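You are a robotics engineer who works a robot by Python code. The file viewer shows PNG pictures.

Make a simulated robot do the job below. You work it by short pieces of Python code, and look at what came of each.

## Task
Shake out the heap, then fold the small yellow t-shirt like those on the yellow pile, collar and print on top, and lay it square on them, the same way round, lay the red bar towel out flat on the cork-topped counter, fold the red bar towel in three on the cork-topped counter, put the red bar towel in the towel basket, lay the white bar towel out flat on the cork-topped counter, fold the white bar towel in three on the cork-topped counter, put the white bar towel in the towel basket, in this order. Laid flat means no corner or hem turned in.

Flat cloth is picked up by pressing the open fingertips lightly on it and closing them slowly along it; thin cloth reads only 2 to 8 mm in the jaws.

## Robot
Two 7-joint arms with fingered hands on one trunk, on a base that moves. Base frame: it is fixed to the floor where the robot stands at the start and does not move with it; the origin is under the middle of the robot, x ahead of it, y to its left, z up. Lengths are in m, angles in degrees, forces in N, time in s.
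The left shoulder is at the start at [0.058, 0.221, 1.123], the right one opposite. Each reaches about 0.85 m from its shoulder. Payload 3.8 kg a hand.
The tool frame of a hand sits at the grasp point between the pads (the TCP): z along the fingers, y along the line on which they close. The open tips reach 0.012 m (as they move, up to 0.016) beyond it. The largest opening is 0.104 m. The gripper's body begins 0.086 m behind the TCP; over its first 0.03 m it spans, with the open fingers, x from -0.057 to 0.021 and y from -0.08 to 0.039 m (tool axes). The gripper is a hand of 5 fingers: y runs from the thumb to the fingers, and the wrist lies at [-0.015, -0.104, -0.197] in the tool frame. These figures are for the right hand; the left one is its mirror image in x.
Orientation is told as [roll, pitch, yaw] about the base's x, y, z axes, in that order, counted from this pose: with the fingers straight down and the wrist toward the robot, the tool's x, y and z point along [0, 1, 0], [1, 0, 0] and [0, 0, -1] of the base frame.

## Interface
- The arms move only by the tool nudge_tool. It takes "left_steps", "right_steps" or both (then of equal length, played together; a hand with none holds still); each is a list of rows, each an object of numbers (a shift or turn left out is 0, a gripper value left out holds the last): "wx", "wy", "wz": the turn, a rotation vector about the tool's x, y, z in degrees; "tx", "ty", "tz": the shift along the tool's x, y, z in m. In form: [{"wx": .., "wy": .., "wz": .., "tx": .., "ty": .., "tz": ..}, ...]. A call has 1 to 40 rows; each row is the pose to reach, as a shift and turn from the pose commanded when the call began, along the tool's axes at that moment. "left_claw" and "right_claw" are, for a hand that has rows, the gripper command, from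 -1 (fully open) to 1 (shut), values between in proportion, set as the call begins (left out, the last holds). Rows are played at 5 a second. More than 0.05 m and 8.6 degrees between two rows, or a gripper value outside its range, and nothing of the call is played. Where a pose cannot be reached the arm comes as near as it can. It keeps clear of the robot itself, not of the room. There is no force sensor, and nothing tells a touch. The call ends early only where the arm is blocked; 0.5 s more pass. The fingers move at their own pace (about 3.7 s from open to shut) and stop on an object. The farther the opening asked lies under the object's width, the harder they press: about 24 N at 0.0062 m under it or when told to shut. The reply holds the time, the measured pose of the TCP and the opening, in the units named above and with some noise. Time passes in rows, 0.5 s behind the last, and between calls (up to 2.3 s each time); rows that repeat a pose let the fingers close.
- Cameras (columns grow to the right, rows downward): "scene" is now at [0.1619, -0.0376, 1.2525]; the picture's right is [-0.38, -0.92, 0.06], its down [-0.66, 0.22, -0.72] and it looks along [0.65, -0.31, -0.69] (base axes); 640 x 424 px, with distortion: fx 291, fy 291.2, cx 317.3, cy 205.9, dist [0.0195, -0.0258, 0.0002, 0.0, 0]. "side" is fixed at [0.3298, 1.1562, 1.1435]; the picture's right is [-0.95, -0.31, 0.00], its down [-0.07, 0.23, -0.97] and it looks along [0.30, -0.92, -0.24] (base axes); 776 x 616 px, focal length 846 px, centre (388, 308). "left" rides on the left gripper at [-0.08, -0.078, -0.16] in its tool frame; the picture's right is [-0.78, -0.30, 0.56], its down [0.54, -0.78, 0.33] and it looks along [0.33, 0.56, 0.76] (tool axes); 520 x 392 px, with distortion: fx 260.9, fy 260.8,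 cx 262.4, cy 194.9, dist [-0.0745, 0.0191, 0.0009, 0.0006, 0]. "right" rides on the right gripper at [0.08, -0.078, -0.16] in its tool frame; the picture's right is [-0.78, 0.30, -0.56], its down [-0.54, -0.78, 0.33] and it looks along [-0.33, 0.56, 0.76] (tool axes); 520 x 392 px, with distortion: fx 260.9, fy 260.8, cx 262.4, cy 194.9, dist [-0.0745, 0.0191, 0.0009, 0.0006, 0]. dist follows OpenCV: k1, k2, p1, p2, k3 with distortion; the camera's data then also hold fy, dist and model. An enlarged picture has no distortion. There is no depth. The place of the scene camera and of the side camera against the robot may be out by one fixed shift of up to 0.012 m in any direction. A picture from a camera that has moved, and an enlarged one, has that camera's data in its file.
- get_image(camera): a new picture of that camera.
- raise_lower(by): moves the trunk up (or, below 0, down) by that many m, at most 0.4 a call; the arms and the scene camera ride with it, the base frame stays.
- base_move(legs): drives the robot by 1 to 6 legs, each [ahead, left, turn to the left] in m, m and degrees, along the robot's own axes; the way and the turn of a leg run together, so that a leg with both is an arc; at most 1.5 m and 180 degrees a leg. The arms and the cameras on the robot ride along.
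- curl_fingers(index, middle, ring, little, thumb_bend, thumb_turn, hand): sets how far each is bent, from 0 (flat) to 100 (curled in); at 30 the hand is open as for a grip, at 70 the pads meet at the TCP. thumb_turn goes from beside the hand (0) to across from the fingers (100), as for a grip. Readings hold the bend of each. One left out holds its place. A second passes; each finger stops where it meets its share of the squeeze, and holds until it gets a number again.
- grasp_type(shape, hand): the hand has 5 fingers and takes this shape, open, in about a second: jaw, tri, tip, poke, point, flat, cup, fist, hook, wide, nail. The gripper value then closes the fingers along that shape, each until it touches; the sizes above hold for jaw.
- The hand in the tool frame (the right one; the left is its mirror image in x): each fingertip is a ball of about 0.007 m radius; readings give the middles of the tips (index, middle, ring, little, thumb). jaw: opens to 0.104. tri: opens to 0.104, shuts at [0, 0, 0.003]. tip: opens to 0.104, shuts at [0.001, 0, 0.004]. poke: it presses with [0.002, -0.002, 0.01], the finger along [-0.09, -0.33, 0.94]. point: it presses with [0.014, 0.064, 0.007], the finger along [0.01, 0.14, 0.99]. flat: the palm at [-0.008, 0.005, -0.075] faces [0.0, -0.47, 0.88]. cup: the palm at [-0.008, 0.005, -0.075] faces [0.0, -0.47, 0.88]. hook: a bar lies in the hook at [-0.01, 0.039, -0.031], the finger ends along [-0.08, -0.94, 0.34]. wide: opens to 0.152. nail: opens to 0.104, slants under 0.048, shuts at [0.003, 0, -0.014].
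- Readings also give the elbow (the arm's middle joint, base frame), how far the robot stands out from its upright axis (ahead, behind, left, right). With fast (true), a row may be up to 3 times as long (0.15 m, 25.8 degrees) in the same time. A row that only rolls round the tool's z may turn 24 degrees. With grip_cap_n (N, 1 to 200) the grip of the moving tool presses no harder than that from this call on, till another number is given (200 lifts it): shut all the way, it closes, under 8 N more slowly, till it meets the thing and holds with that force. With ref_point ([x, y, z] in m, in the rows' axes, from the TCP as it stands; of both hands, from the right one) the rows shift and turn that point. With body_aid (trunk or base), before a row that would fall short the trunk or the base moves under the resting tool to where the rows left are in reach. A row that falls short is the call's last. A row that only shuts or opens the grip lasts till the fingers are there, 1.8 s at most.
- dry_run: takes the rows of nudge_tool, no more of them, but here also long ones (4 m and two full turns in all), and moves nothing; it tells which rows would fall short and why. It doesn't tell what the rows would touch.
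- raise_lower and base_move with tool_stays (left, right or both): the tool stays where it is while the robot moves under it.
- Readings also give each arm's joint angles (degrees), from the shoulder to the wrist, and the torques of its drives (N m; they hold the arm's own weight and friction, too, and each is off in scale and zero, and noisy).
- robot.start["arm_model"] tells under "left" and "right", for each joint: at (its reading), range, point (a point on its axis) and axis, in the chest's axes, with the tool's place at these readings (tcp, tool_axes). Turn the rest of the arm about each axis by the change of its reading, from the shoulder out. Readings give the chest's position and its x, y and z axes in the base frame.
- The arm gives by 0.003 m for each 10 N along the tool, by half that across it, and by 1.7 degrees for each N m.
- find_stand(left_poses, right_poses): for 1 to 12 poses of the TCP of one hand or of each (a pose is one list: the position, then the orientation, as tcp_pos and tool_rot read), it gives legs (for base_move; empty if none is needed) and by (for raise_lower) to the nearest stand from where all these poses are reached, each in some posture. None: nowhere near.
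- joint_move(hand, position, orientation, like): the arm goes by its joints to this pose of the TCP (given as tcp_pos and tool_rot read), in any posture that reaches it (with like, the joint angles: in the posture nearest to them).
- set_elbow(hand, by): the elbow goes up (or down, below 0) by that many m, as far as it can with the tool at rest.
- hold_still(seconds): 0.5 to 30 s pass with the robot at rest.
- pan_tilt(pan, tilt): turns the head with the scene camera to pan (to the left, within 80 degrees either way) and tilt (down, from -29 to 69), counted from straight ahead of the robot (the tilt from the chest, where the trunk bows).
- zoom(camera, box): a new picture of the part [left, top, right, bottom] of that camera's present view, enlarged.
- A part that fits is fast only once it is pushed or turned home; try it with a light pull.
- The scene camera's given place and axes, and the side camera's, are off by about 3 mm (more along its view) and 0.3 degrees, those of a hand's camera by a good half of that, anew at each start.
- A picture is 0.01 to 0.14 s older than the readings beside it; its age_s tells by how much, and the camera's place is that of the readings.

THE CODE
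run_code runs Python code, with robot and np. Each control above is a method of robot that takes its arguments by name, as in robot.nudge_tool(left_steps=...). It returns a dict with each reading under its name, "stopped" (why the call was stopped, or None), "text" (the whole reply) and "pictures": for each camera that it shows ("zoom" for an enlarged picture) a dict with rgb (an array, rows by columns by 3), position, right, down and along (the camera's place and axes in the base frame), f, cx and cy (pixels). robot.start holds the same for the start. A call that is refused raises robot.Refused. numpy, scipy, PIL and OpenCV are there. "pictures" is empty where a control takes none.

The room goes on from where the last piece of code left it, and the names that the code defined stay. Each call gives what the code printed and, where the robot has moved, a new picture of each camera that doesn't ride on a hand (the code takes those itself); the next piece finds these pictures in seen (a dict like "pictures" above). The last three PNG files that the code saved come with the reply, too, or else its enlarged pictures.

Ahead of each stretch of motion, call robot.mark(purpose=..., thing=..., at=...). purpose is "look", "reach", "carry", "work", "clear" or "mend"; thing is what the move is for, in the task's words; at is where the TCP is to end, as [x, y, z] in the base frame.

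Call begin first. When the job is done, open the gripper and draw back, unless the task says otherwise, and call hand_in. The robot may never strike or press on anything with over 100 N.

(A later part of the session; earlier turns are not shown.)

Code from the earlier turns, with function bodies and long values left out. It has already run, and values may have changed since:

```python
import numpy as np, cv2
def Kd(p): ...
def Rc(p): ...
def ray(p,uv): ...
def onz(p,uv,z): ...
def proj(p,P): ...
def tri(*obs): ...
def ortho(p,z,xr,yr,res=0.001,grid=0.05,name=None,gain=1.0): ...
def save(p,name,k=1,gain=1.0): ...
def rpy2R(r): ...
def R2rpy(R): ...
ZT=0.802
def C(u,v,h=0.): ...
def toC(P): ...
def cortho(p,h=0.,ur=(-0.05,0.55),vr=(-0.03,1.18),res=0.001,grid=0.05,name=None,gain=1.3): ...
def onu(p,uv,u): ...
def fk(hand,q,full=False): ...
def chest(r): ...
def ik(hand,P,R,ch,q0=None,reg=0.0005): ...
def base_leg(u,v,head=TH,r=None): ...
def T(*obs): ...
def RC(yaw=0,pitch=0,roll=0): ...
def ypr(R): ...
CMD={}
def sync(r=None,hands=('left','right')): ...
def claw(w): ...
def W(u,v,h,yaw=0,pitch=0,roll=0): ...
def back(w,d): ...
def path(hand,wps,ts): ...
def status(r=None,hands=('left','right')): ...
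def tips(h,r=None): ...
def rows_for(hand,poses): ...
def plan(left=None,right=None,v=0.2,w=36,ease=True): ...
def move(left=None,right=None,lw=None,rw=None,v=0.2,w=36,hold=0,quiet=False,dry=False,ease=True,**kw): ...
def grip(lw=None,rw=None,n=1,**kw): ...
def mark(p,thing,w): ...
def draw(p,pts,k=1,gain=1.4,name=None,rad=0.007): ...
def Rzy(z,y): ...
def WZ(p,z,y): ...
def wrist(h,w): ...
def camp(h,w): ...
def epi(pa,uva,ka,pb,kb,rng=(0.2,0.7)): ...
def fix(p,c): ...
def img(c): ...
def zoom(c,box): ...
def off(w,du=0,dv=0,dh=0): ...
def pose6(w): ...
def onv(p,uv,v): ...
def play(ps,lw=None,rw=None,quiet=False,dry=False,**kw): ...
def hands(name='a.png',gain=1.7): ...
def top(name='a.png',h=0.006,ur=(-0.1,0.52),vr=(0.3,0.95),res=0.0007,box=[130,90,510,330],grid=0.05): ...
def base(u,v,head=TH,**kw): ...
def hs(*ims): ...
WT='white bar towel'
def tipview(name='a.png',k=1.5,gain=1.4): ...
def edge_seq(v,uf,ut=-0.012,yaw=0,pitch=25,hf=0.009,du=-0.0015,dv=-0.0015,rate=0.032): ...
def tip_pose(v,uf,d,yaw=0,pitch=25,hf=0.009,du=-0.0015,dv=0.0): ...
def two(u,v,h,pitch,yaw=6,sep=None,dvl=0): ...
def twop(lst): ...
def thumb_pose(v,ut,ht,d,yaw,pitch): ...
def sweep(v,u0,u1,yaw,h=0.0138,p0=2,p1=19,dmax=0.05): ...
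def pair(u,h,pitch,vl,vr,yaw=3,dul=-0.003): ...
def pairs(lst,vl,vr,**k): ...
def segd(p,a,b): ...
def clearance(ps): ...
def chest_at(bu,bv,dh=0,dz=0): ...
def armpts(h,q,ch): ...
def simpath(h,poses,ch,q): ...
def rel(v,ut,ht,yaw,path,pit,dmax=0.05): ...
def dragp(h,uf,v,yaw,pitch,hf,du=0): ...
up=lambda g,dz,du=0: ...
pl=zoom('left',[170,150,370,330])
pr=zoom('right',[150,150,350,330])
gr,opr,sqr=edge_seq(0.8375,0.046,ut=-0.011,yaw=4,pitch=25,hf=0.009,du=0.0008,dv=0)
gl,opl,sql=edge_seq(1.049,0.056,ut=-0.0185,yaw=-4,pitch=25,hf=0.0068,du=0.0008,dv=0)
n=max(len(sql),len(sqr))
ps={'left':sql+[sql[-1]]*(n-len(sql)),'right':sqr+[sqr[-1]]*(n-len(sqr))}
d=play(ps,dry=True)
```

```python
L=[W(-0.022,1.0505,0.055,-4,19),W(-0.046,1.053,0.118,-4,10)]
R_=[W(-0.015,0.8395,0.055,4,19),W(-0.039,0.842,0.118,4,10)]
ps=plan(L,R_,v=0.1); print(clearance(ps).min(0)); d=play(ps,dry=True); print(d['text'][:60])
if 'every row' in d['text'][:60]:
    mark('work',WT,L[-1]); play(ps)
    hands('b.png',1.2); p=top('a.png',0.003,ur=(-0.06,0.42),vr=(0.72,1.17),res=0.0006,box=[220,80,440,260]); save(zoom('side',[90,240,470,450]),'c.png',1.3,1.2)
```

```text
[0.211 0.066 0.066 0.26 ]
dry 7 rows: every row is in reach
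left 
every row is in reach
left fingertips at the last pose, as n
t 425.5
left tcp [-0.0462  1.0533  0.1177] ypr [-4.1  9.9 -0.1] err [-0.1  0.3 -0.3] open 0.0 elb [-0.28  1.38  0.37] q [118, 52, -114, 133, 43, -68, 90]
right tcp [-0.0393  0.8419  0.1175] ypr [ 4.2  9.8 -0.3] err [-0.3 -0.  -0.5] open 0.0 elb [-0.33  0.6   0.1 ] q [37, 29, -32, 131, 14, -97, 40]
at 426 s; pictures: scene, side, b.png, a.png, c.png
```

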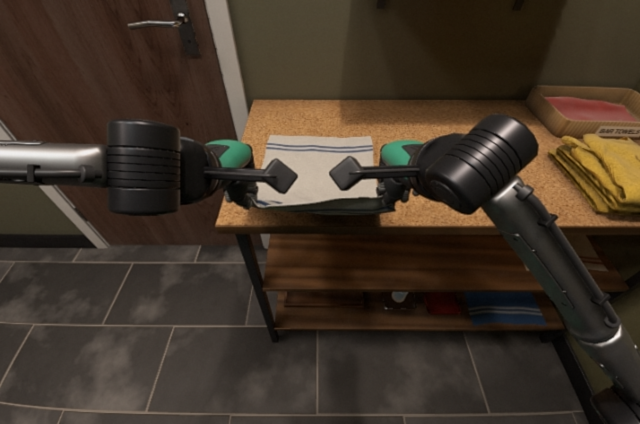

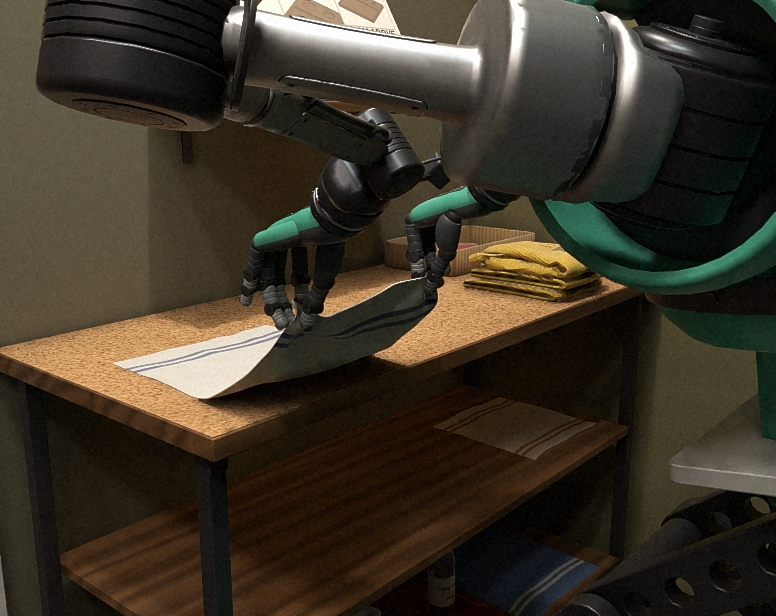

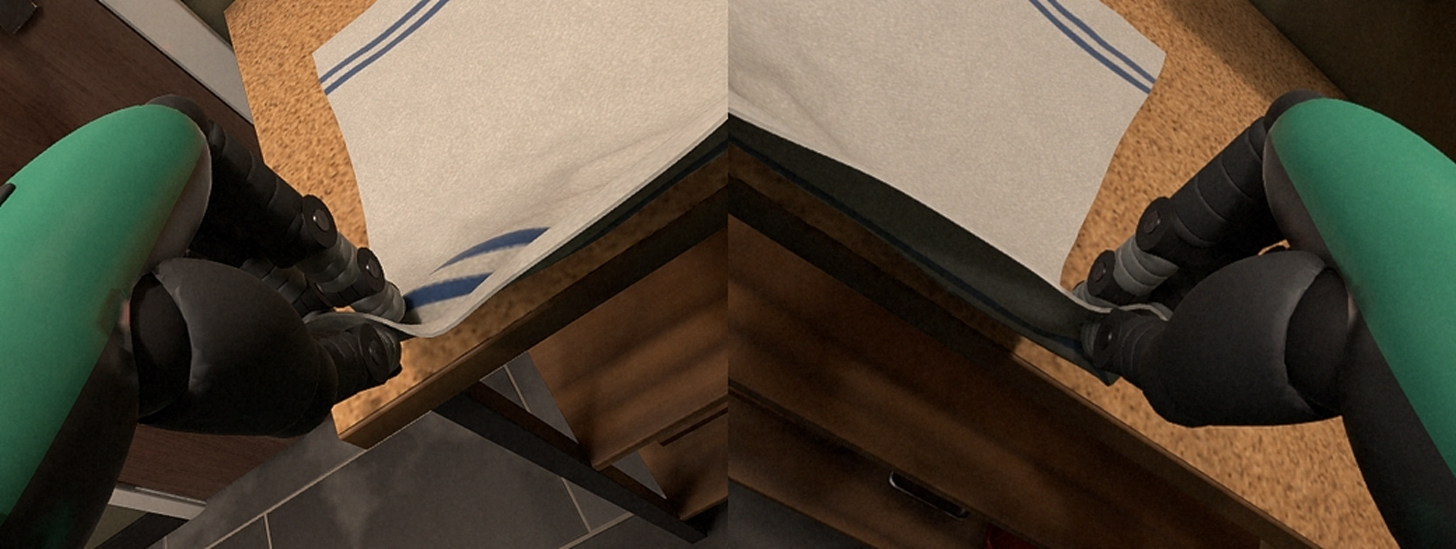

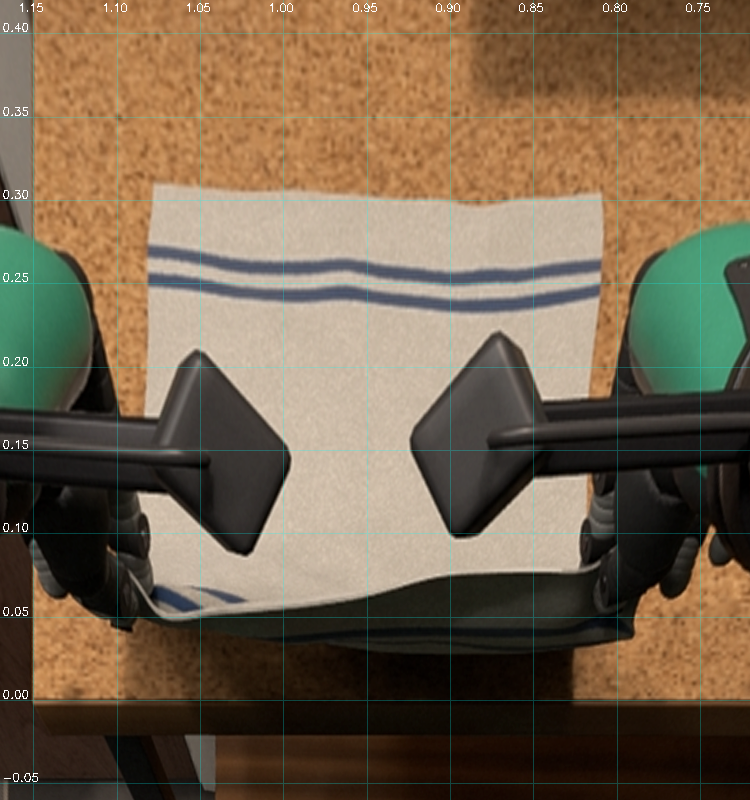

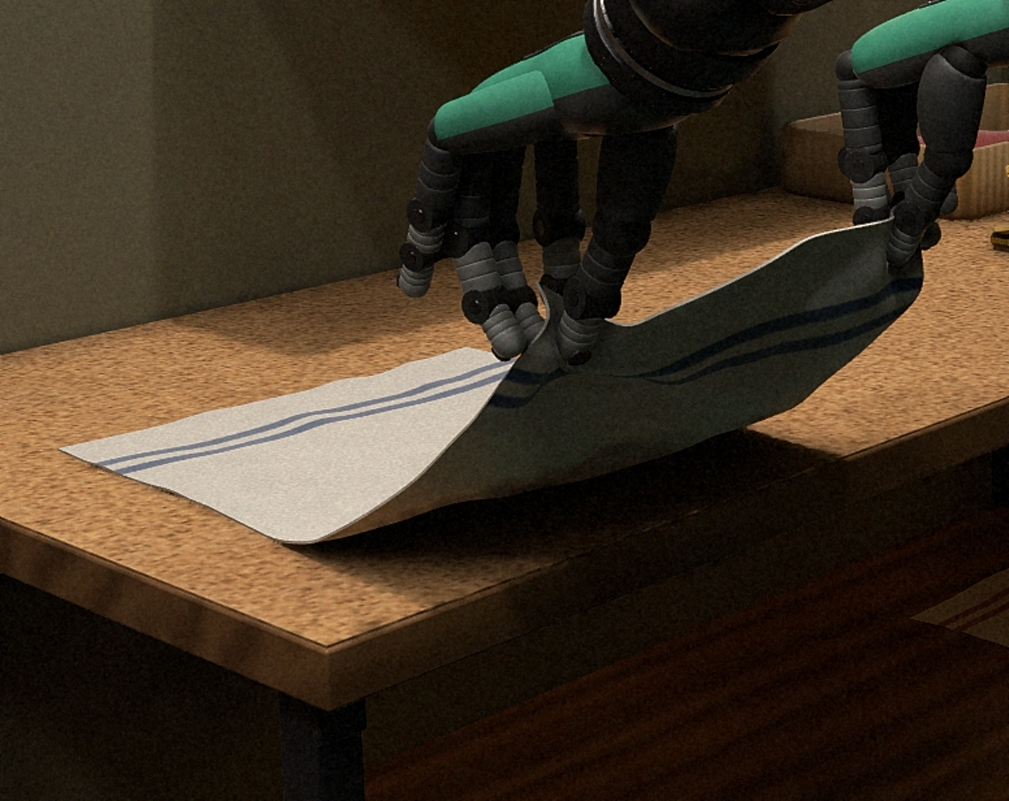

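```python
L=[W(0.020,1.0525,0.126,-4,8),W(0.074,1.052,0.096,-4,5),W(0.108,1.052,0.054,-4,3),W(0.120,1.052,0.018,-4,2)]
R_=[W(0.018,0.841,0.122,4,8),W(0.070,0.8405,0.092,4,5),W(0.102,0.840,0.052,4,3),W(0.115,0.840,0.020,4,2)]
ps=plan(L,R_,v=0.11); print(clearance(ps).min(0)); d=play(ps,dry=True); print(d['text'][:60])
if 'every row' in d['text'][:60]:
    mark('work',WT,L[-1]); play(ps)
    hands('b.png',1.2); p=top('a.png',0.004,ur=(-0.06,0.42),vr=(0.72,1.17),res=0.0006,box=[220,80,440,260]); save(zoom('side',[90,280,450,450]),'c.png',1.4,1.2)
```

```text
[0.211 0.064 0.064 0.257]
dry 12 rows: every row is in reach
left 
every row is in reach
left fingertips at the last pose, as n
t 429.3
left tcp [0.1205 1.052  0.0197] ypr [-3.9  2.1 -0.1] err [ 0.5 -0.2  1.7] open 0.0 elb [-0.21  1.29  0.33] q [104, 30, -114, 83, 57, -47, 69]
right tcp [0.1147 0.8401 0.0201] ypr [ 4.2  2.1 -0.2] err [-0.3  0.2  0.1] open 0.0 elb [-0.27  0.66  0.12] q [50, 17, -34, 86, 17, -76, 28]
at 431 s; pictures: scene, side, b.png, a.png, c.png
```

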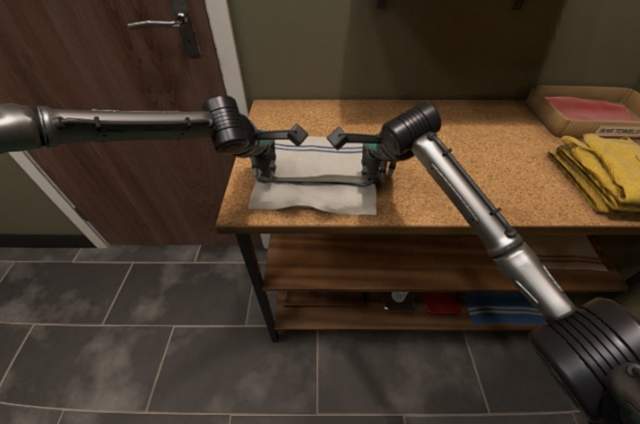

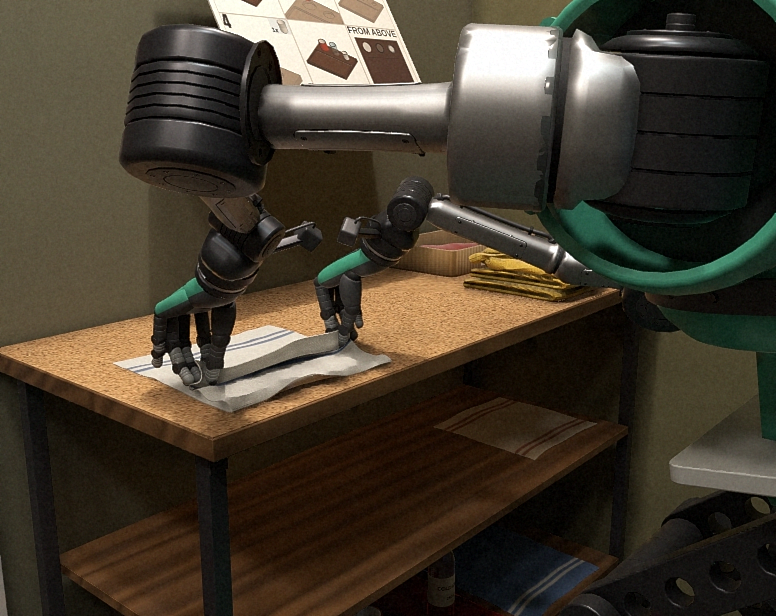

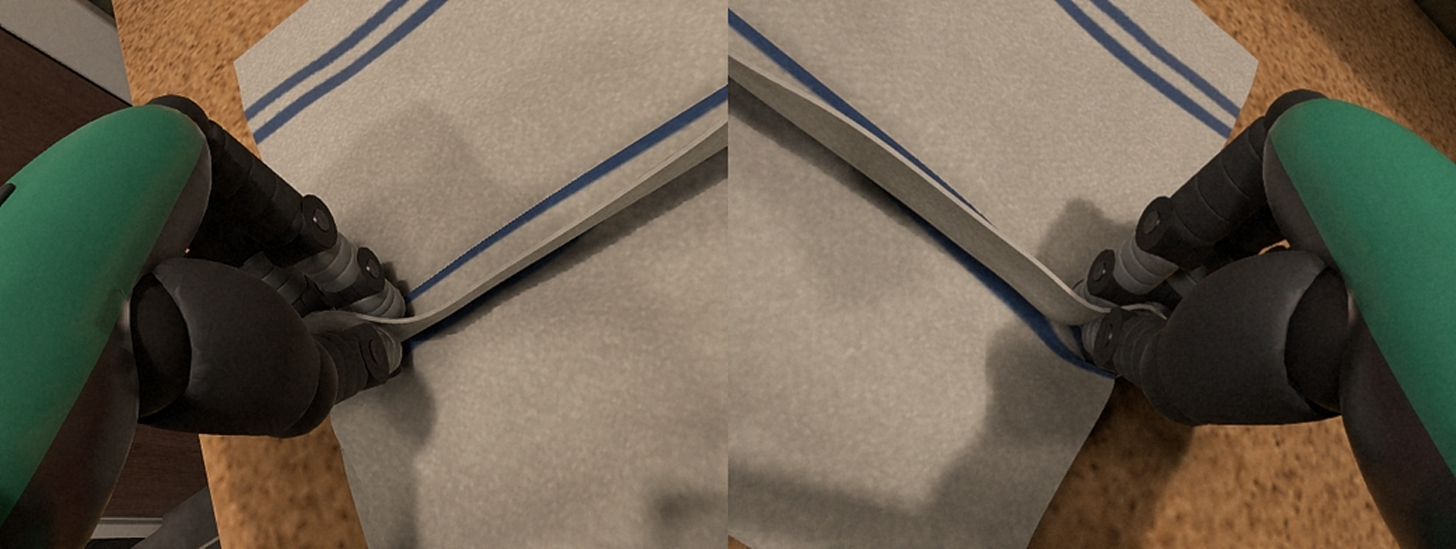

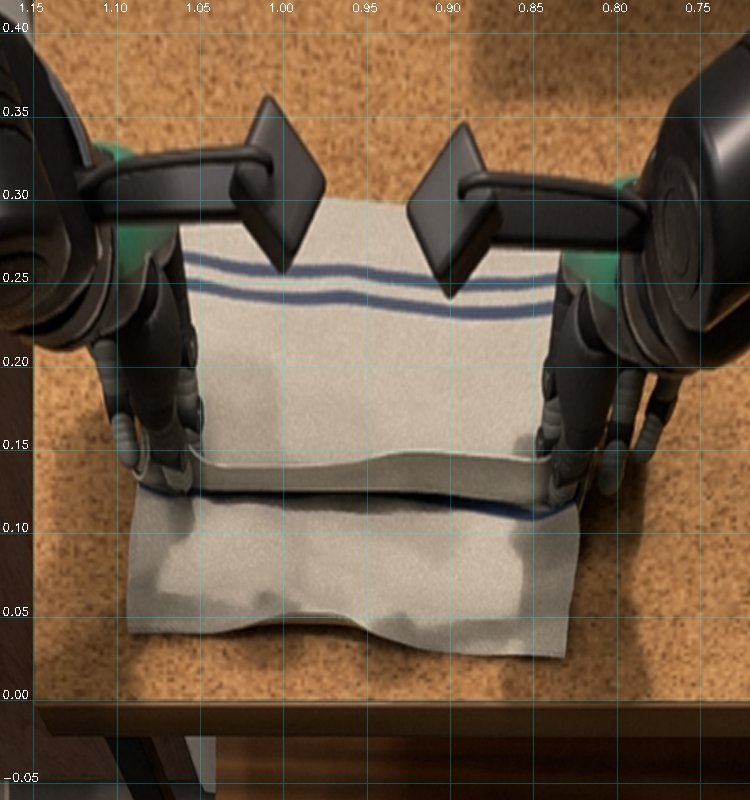

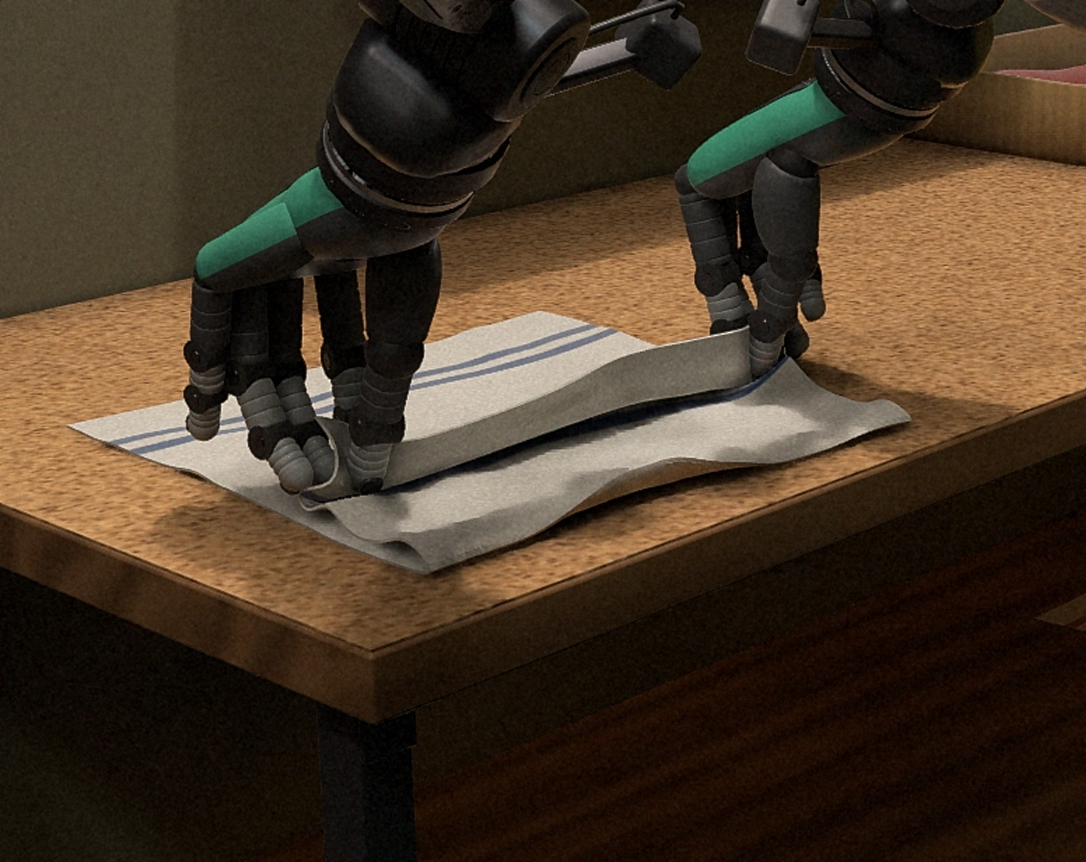

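```python
sl=sweep(1.0525,0.112,0.154,-4,h=0.0138); sr=sweep(0.8395,0.107,0.151,4,h=0.0155)
def liftrows(v,u1,h,yaw):
    return [thumb_pose(v,u1+a,h+b,0.05,yaw,p) for a,b,p in ((0.001,0.02,19),(-0.008,0.04,19),(-0.035,0.055,19),(-0.075,0.06,19),(-0.115,0.055,19),(-0.145,0.045,19),(-0.158,0.038,19))]
ps={'left':sl+liftrows(1.0525,0.154,0.0138,-4),'right':sr+liftrows(0.8395,0.151,0.0155,4)}
print(clearance(ps).min(0)); d=play(ps,dry=True); print(d['text'][:60])
if 'every row' in d['text'][:60]:
    mark('work',WT,ps['left'][-1]); play(ps,lw=0.035,rw=0.035)
    tipview('b.png'); p=top('a.png',0.005,ur=(-0.06,0.42),vr=(0.72,1.17),res=0.0006,box=[220,80,440,260]); save(zoom('side',[90,280,450,450]),'c.png',1.4,1.2)
```

```text
[0.21  0.065 0.065 0.258]
dry 15 rows: every row is in reach
left 
every row is in reach
left fingertips at the last pose, as n
t 437.6
left tcp [0.0186 1.0513 0.0634] ypr [-4.  19.1  0.3] err [0.3 0.3 0.2] open 0.0352 elb [-0.25  1.36  0.33] q [106, 47, -116, 121, 21, -64, 97]
right tcp [0.0156 0.8409 0.0654] ypr [ 3.9 19.   0.3] err [ 0.1 -0.2  0.5] open 0.0357 elb [-0.36  0.6   0.08] q [30, 30, -34, 123, 3, -75, 41]
at 438 s; pictures: scene, side, b.png, a.png, c.png
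```

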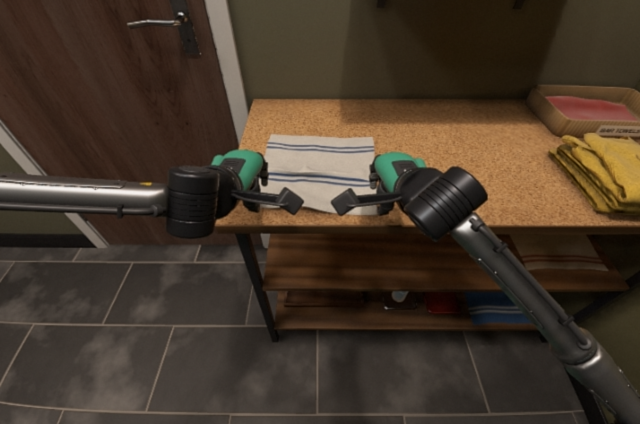

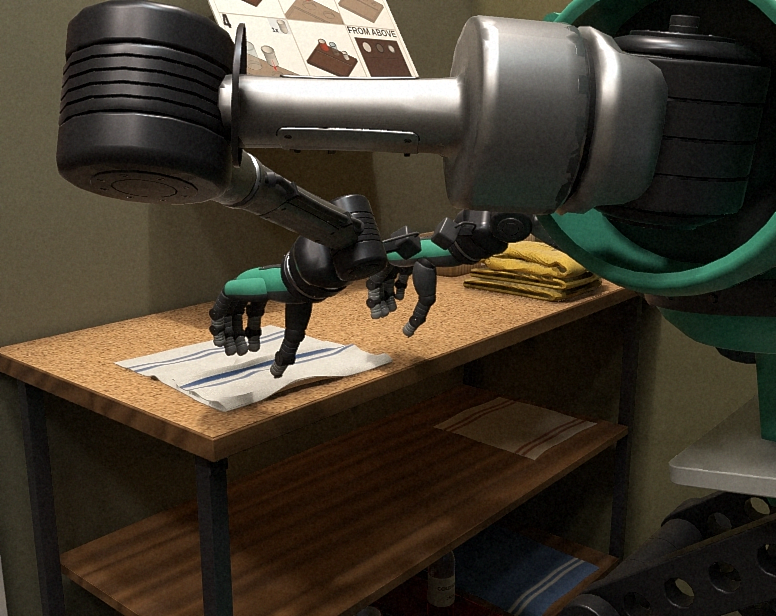

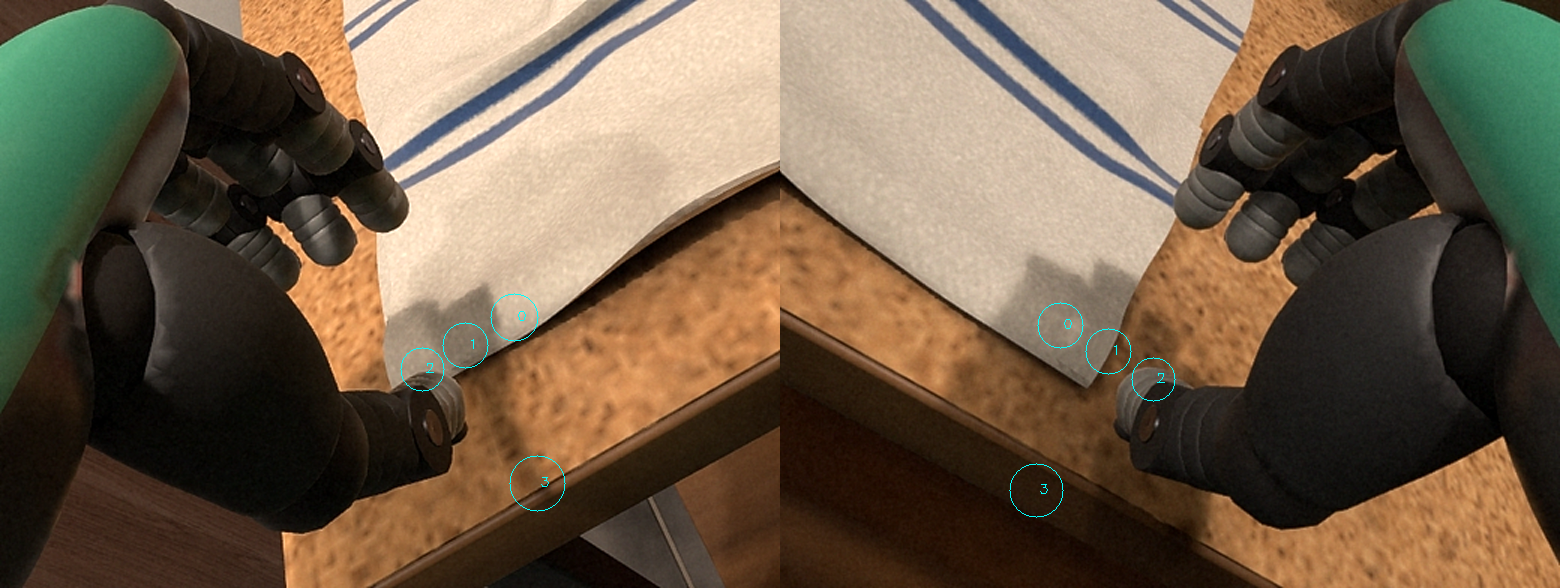

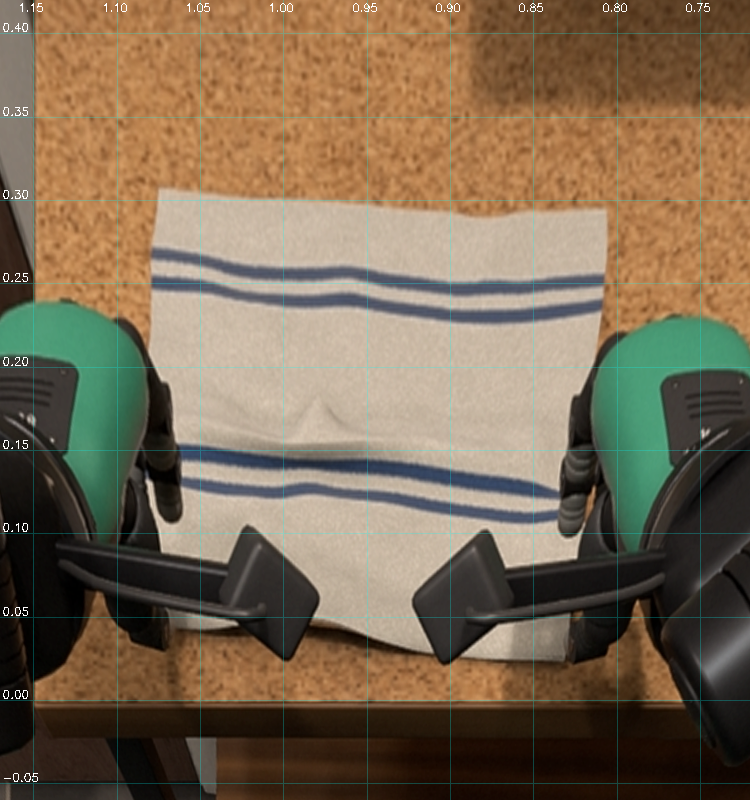

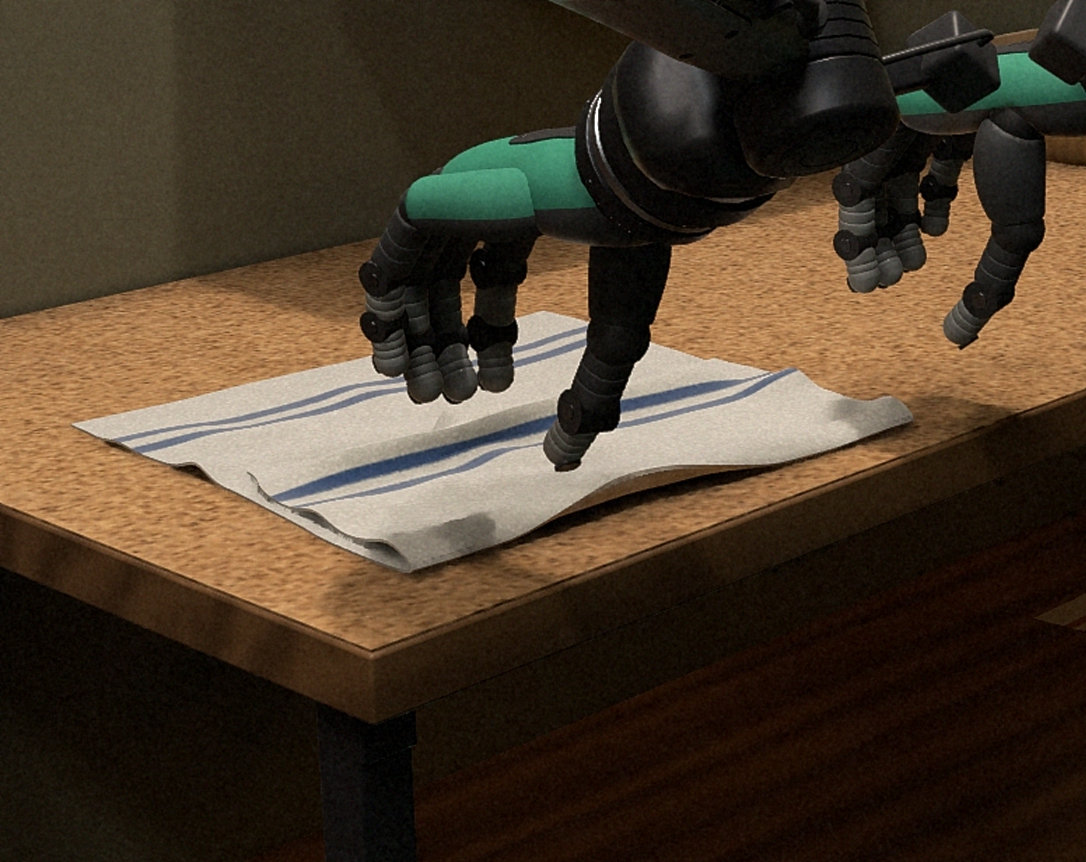

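```python
pl=zoom('left',[170,150,370,330]); pr=zoom('right',[150,150,350,330])
print('L fold',[toC(onz(pl,np.array(a)/1.5,ZT+0.006)) for a in ((468,372),(530,335),(390,385),(378,250),(383,320))],'edge',toC(onz(pl,np.array((600,466))/1.5,ZT-0.002)))
print('R fold',[toC(onz(pr,np.array(a)/1.5,ZT+0.006)) for a in ((1090-780,388),(1000-780,333),(1140-780,280),(1172-780,220))],'edge',toC(onz(pr,np.array((1000-780,446))/1.5,ZT-0.002)))
save(np.hstack([zoom('left',[220,120,380,280])['rgb'],zoom('right',[150,120,310,280])['rgb']]),'a.png',1.5,1.1)
save(zoom('side',[150,360,260,420]),'b.png',1.4,1.2)
```

```text
L fold [array([0.0324, 1.0614, 0.006 ]), array([0.0319, 1.04  , 0.006 ]), array([0.0438, 1.0876, 0.006 ]), array([0.0983, 1.0808, 0.006 ]), array([0.0683, 1.085 , 0.006 ])] edge [-0.0063  1.0385 -0.002 ]
R fold [array([0.0242, 0.8344, 0.006 ]), array([0.0243, 0.8645, 0.006 ]), array([0.0701, 0.8296, 0.006 ]), array([0.1039, 0.8245, 0.006 ])] edge [ 7.000e-04  8.499e-01 -2.000e-03]
at 438 s; pictures: a.png, b.png
```

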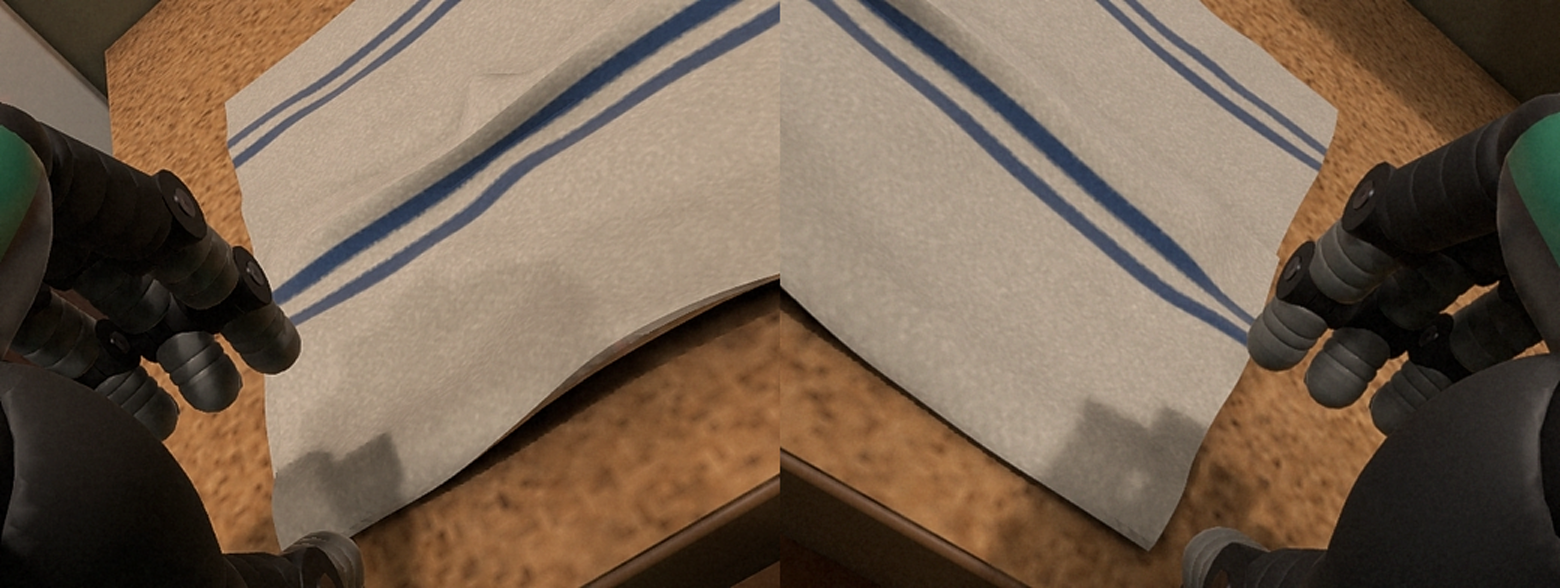

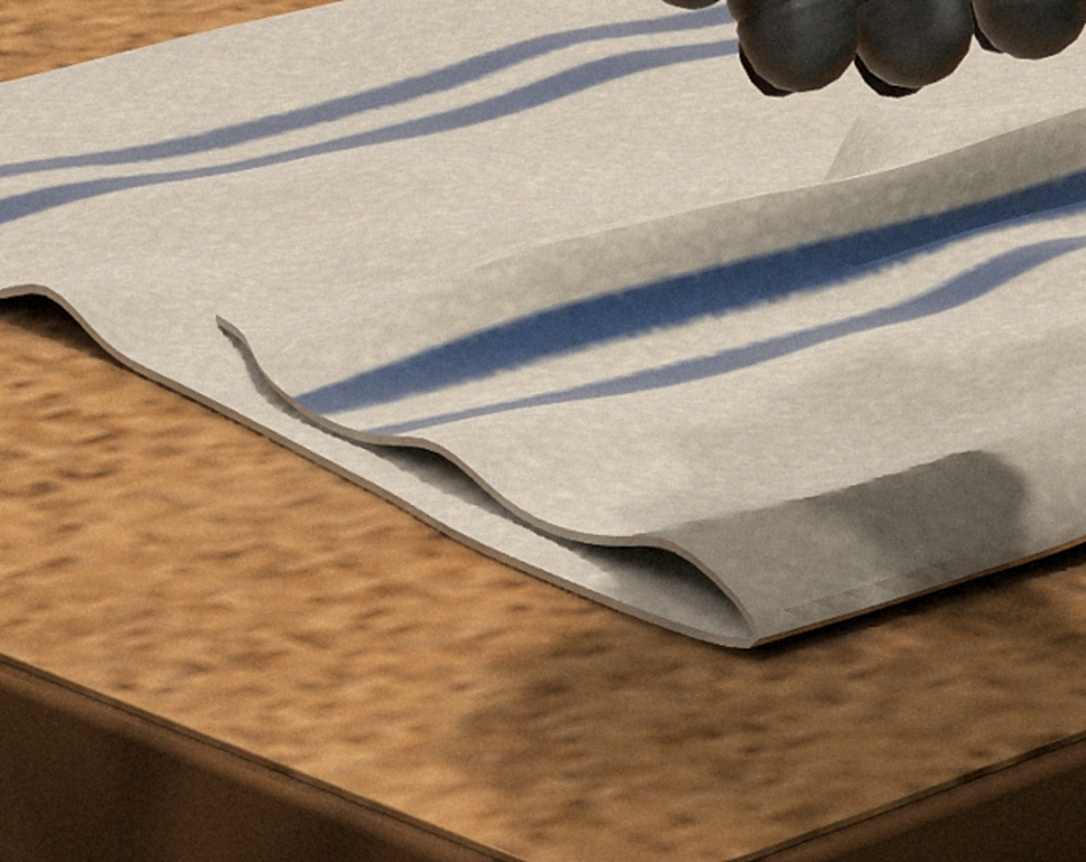

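```python
gl,opl,sql=edge_seq(1.0615,0.067,ut=-0.0185,yaw=-4,pitch=25,hf=0.0082,du=0.0008,dv=0)
gr,opr,sqr=edge_seq(0.8535,0.060,ut=-0.0115,yaw=4,pitch=25,hf=0.0103,du=0.0008,dv=0)
print(opl,opr)
L=[up(gl,0.045),up(gl,0.015),gl]; R_=[up(gr,0.042),up(gr,0.015),gr]
ps=plan(L,R_,v=[0.03,0.05,0.04]); print(len(ps['left']),clearance(ps).min(0)); d=play(ps,dry=True); print(d['text'][:60])
if 'every row' in d['text'][:60]:
    mark('reach',WT,gl); play(ps,lw=opl,rw=opr)
    tipview('b.png'); print(tips('left').round(4)); print(tips('right').round(4))
```

```text
0.07906917783547 0.06358416626007139
11 [0.208 0.068 0.068 0.263]
dry 11 rows: every row is in reach
left 
every row is in reach
left fingertips at the last pose, as n
t 440.3
left tcp [ 0.0241  1.0622 -0.0068] ypr [-3.9 25.3  0.1] err [0.7 0.4 1.8] open 0.0812 elb [-0.25  1.36  0.29] q [94, 45, -119, 116, -1, -63, 108]
right tcp [ 0.0239  0.854  -0.0014] ypr [ 4.1 25.3 -0.1] err [0.5 0.4 1.8] open 0.0626 elb [-0.39  0.61  0.07] q [22, 28, -38, 115, -12, -60, 48]
[[ 0.0673  1.0528  0.0086]
 [ 0.0681  1.0698  0.0105]
 [ 0.0687  1.0866  0.0117]
 [ 0.0629  1.1022  0.0256]
 [-0.0176  1.0652 -0.0307]]
[[ 0.0607  0.863   0.0114]
 [ 0.0618  0.8456  0.0114]
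 [ 0.0614  0.8284  0.0139]
 [ 0.0599  0.8143  0.0272]
 [-0.011   0.8515 -0.0212]]
at 440 s; pictures: scene, side, b.png
```

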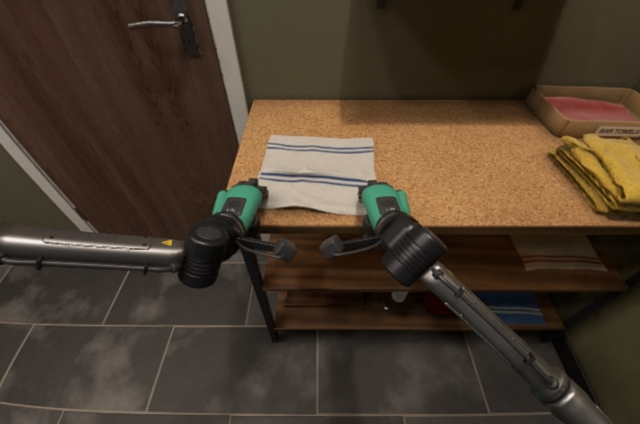

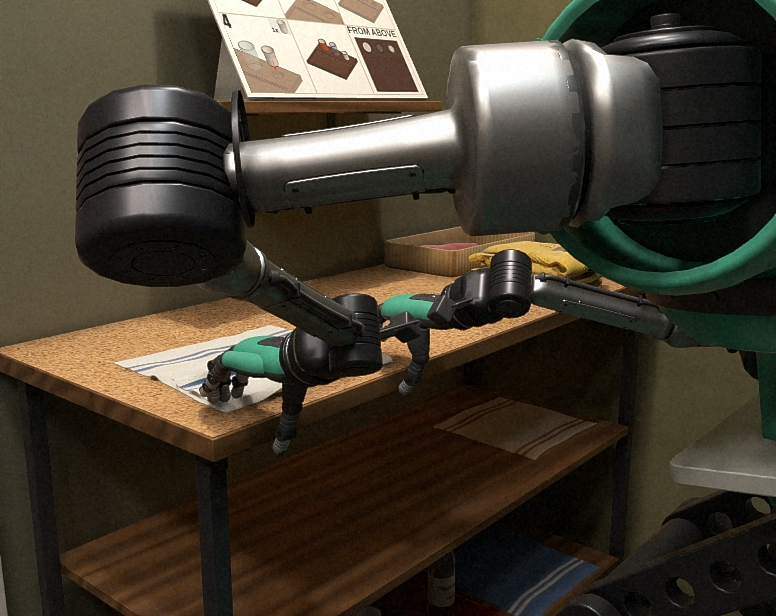

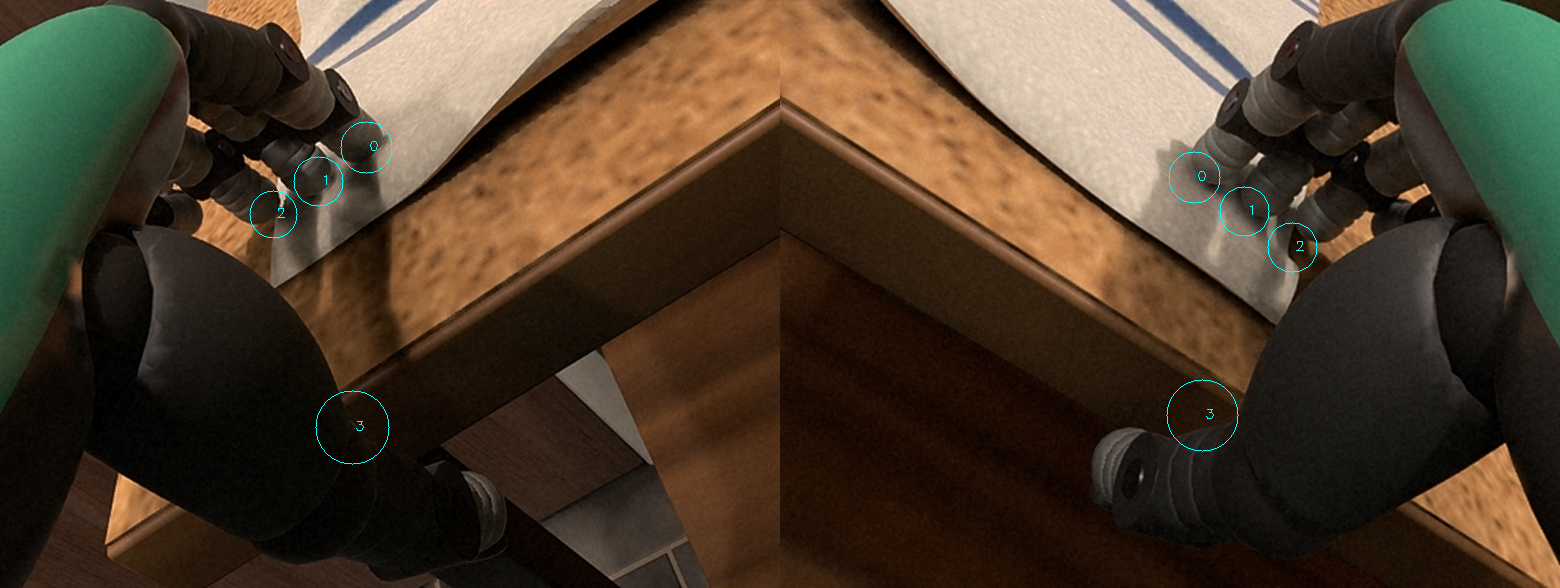

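```python
n=max(len(sql),len(sqr)); ps={'left':sql+[sql[-1]]*(n-len(sql)),'right':sqr+[sqr[-1]]*(n-len(sqr))}
d=play(ps,dry=True); print(d['text'][:60])
if 'every row' in d['text'][:60]:
    play(ps,lw=0,rw=0)
    hands('b.png',1.3); p=top('a.png',0.004,ur=(-0.06,0.36),vr=(0.72,1.17),res=0.0006,box=[220,100,440,260]); save(zoom('side',[130,300,450,450]),'c.png',1.4,1.2)
    print(tips('left').round(4)); print(tips('right').round(4))
```

```text
dry 15 rows: every row is in reach
left 
every row is in reach
left fingertips at the last pose, as n
t 443.8
left tcp [-0.0138  1.0608  0.0119] ypr [-4.  25.3  0.1] err [-0.1 -0.7  1.9] open 0.0041 elb [-0.26  1.37  0.29] q [96, 49, -120, 125, -1, -68, 107]
right tcp [-0.0068  0.8536  0.0137] ypr [ 4.1 25.1  0. ] err [0.2 0.  1.6] open 0.0 elb [-0.4   0.59  0.07] q [19, 31, -38, 123, -13, -64, 49]
[[-0.0062  1.0543  0.0114]
 [-0.003   1.0721  0.0109]
 [-0.0115  1.0872  0.0111]
 [ 0.0223  1.1009  0.0415]
 [-0.0259  1.0619  0.002 ]]
[[-8.000e-04  8.612e-01  1.120e-02]
 [ 0.000e+00  8.441e-01  1.310e-02]
 [-4.900e-03  8.256e-01  1.400e-02]
 [-6.900e-03  8.100e-01  2.500e-02]
 [-1.130e-02  8.529e-01  8.700e-03]]
at 444 s; pictures: scene, side, b.png, a.png, c.png
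```

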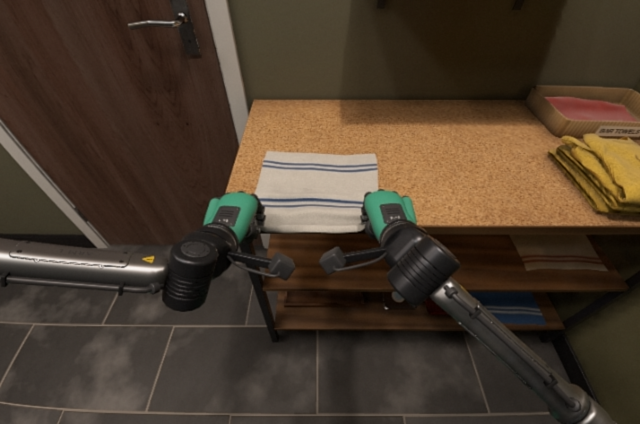

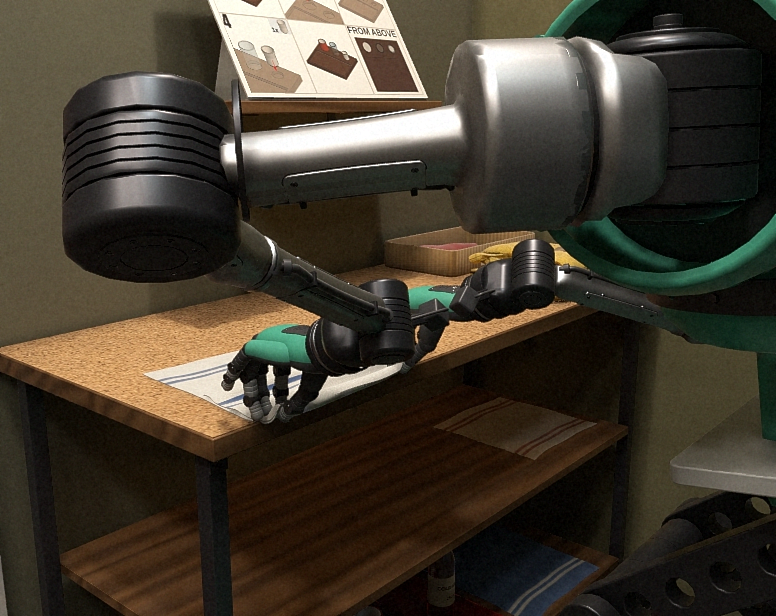

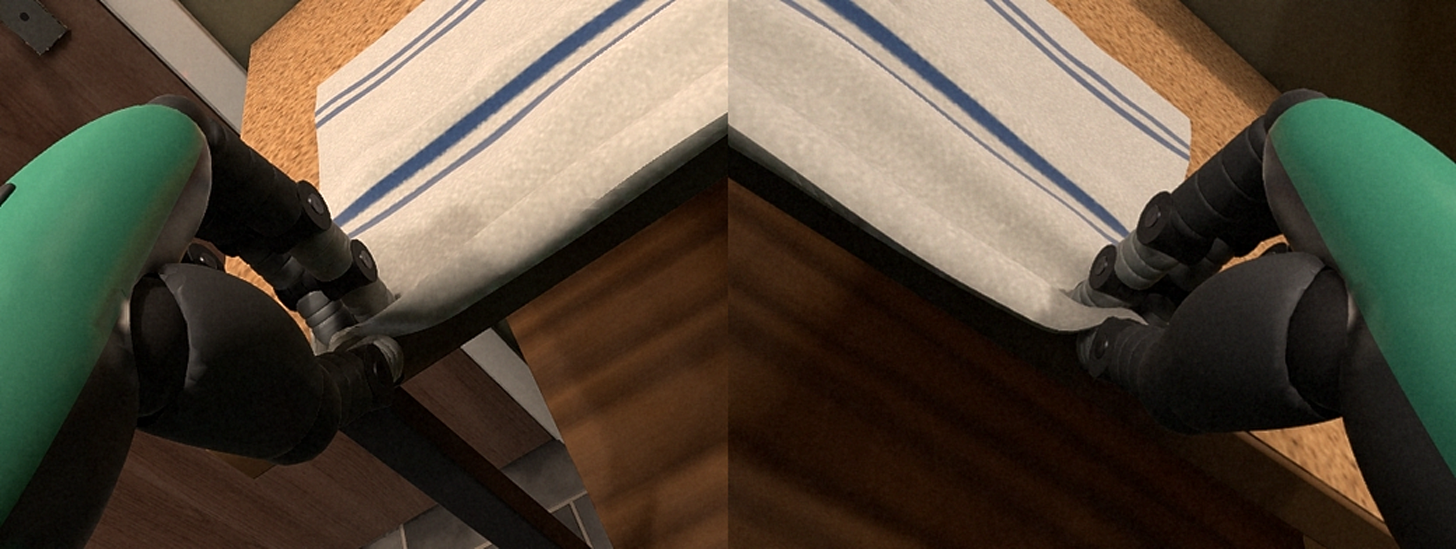

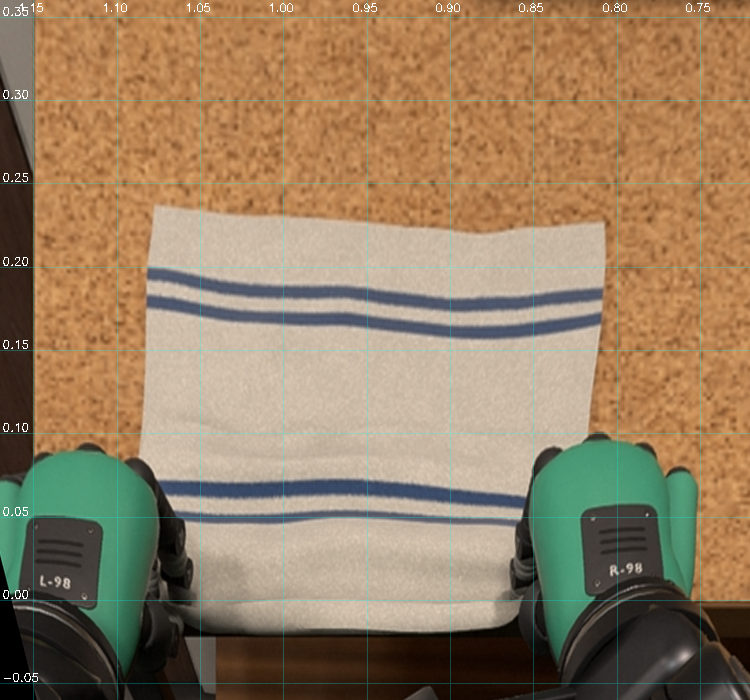

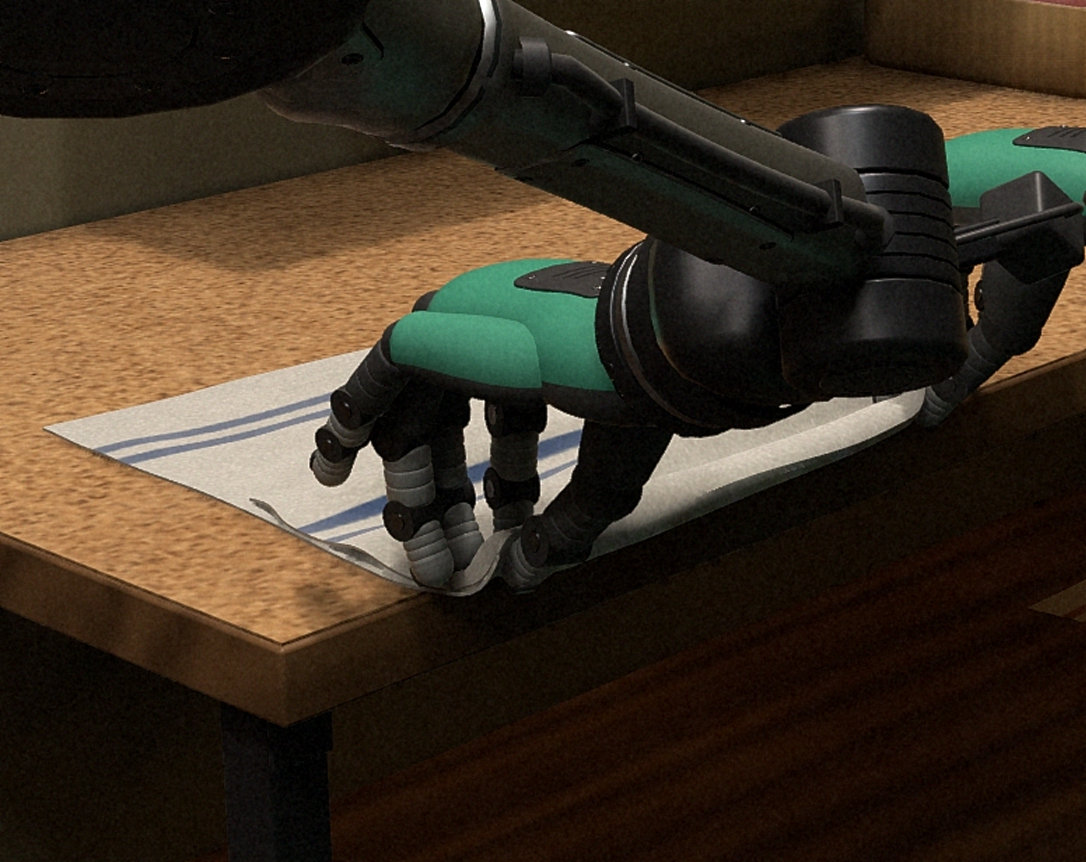

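```python
l0,r0=CMD['left'],CMD['right']
L=[up(l0,0.005,-0.001),W(-0.028,1.060,0.055,-4,19),W(-0.053,1.057,0.105,-4,10)]
R_=[up(r0,0.005,-0.001),W(-0.021,0.852,0.055,4,19),W(-0.045,0.848,0.105,4,10)]
ps=plan(L,R_,v=[0.015,0.1,0.1]); print(clearance(ps).min(0)); d=play(ps,dry=True); print(d['text'][:60])
if 'every row' in d['text'][:60]:
    mark('work',WT,L[-1]); play(ps,lw=0,rw=0)
    hands('b.png',1.2); p=top('a.png',0.003,ur=(-0.06,0.30),vr=(0.72,1.17),res=0.0006,box=[220,100,440,260]); save(zoom('side',[150,280,450,440]),'c.png',1.4,1.3)
```

```text
[0.208 0.064 0.064 0.258]
dry 8 rows: every row is in reach
left 
every row is in reach
left fingertips at the last pose, as n
t 446.3
left tcp [-0.0542  1.0562  0.1042] ypr [-4.1  9.9  0. ] err [-1.4 -0.3 -0.8] open 0.0021 elb [-0.28  1.39  0.36] q [113, 54, -112, 134, 40, -70, 90]
right tcp [-0.0456  0.8482  0.1053] ypr [ 4.4 10.2 -0.1] err [-0.4  0.4  0.3] open 0.0 elb [-0.34  0.61  0.09] q [33, 26, -32, 132, 10, -96, 38]
at 447 s; pictures: scene, side, b.png, a.png, c.png
```

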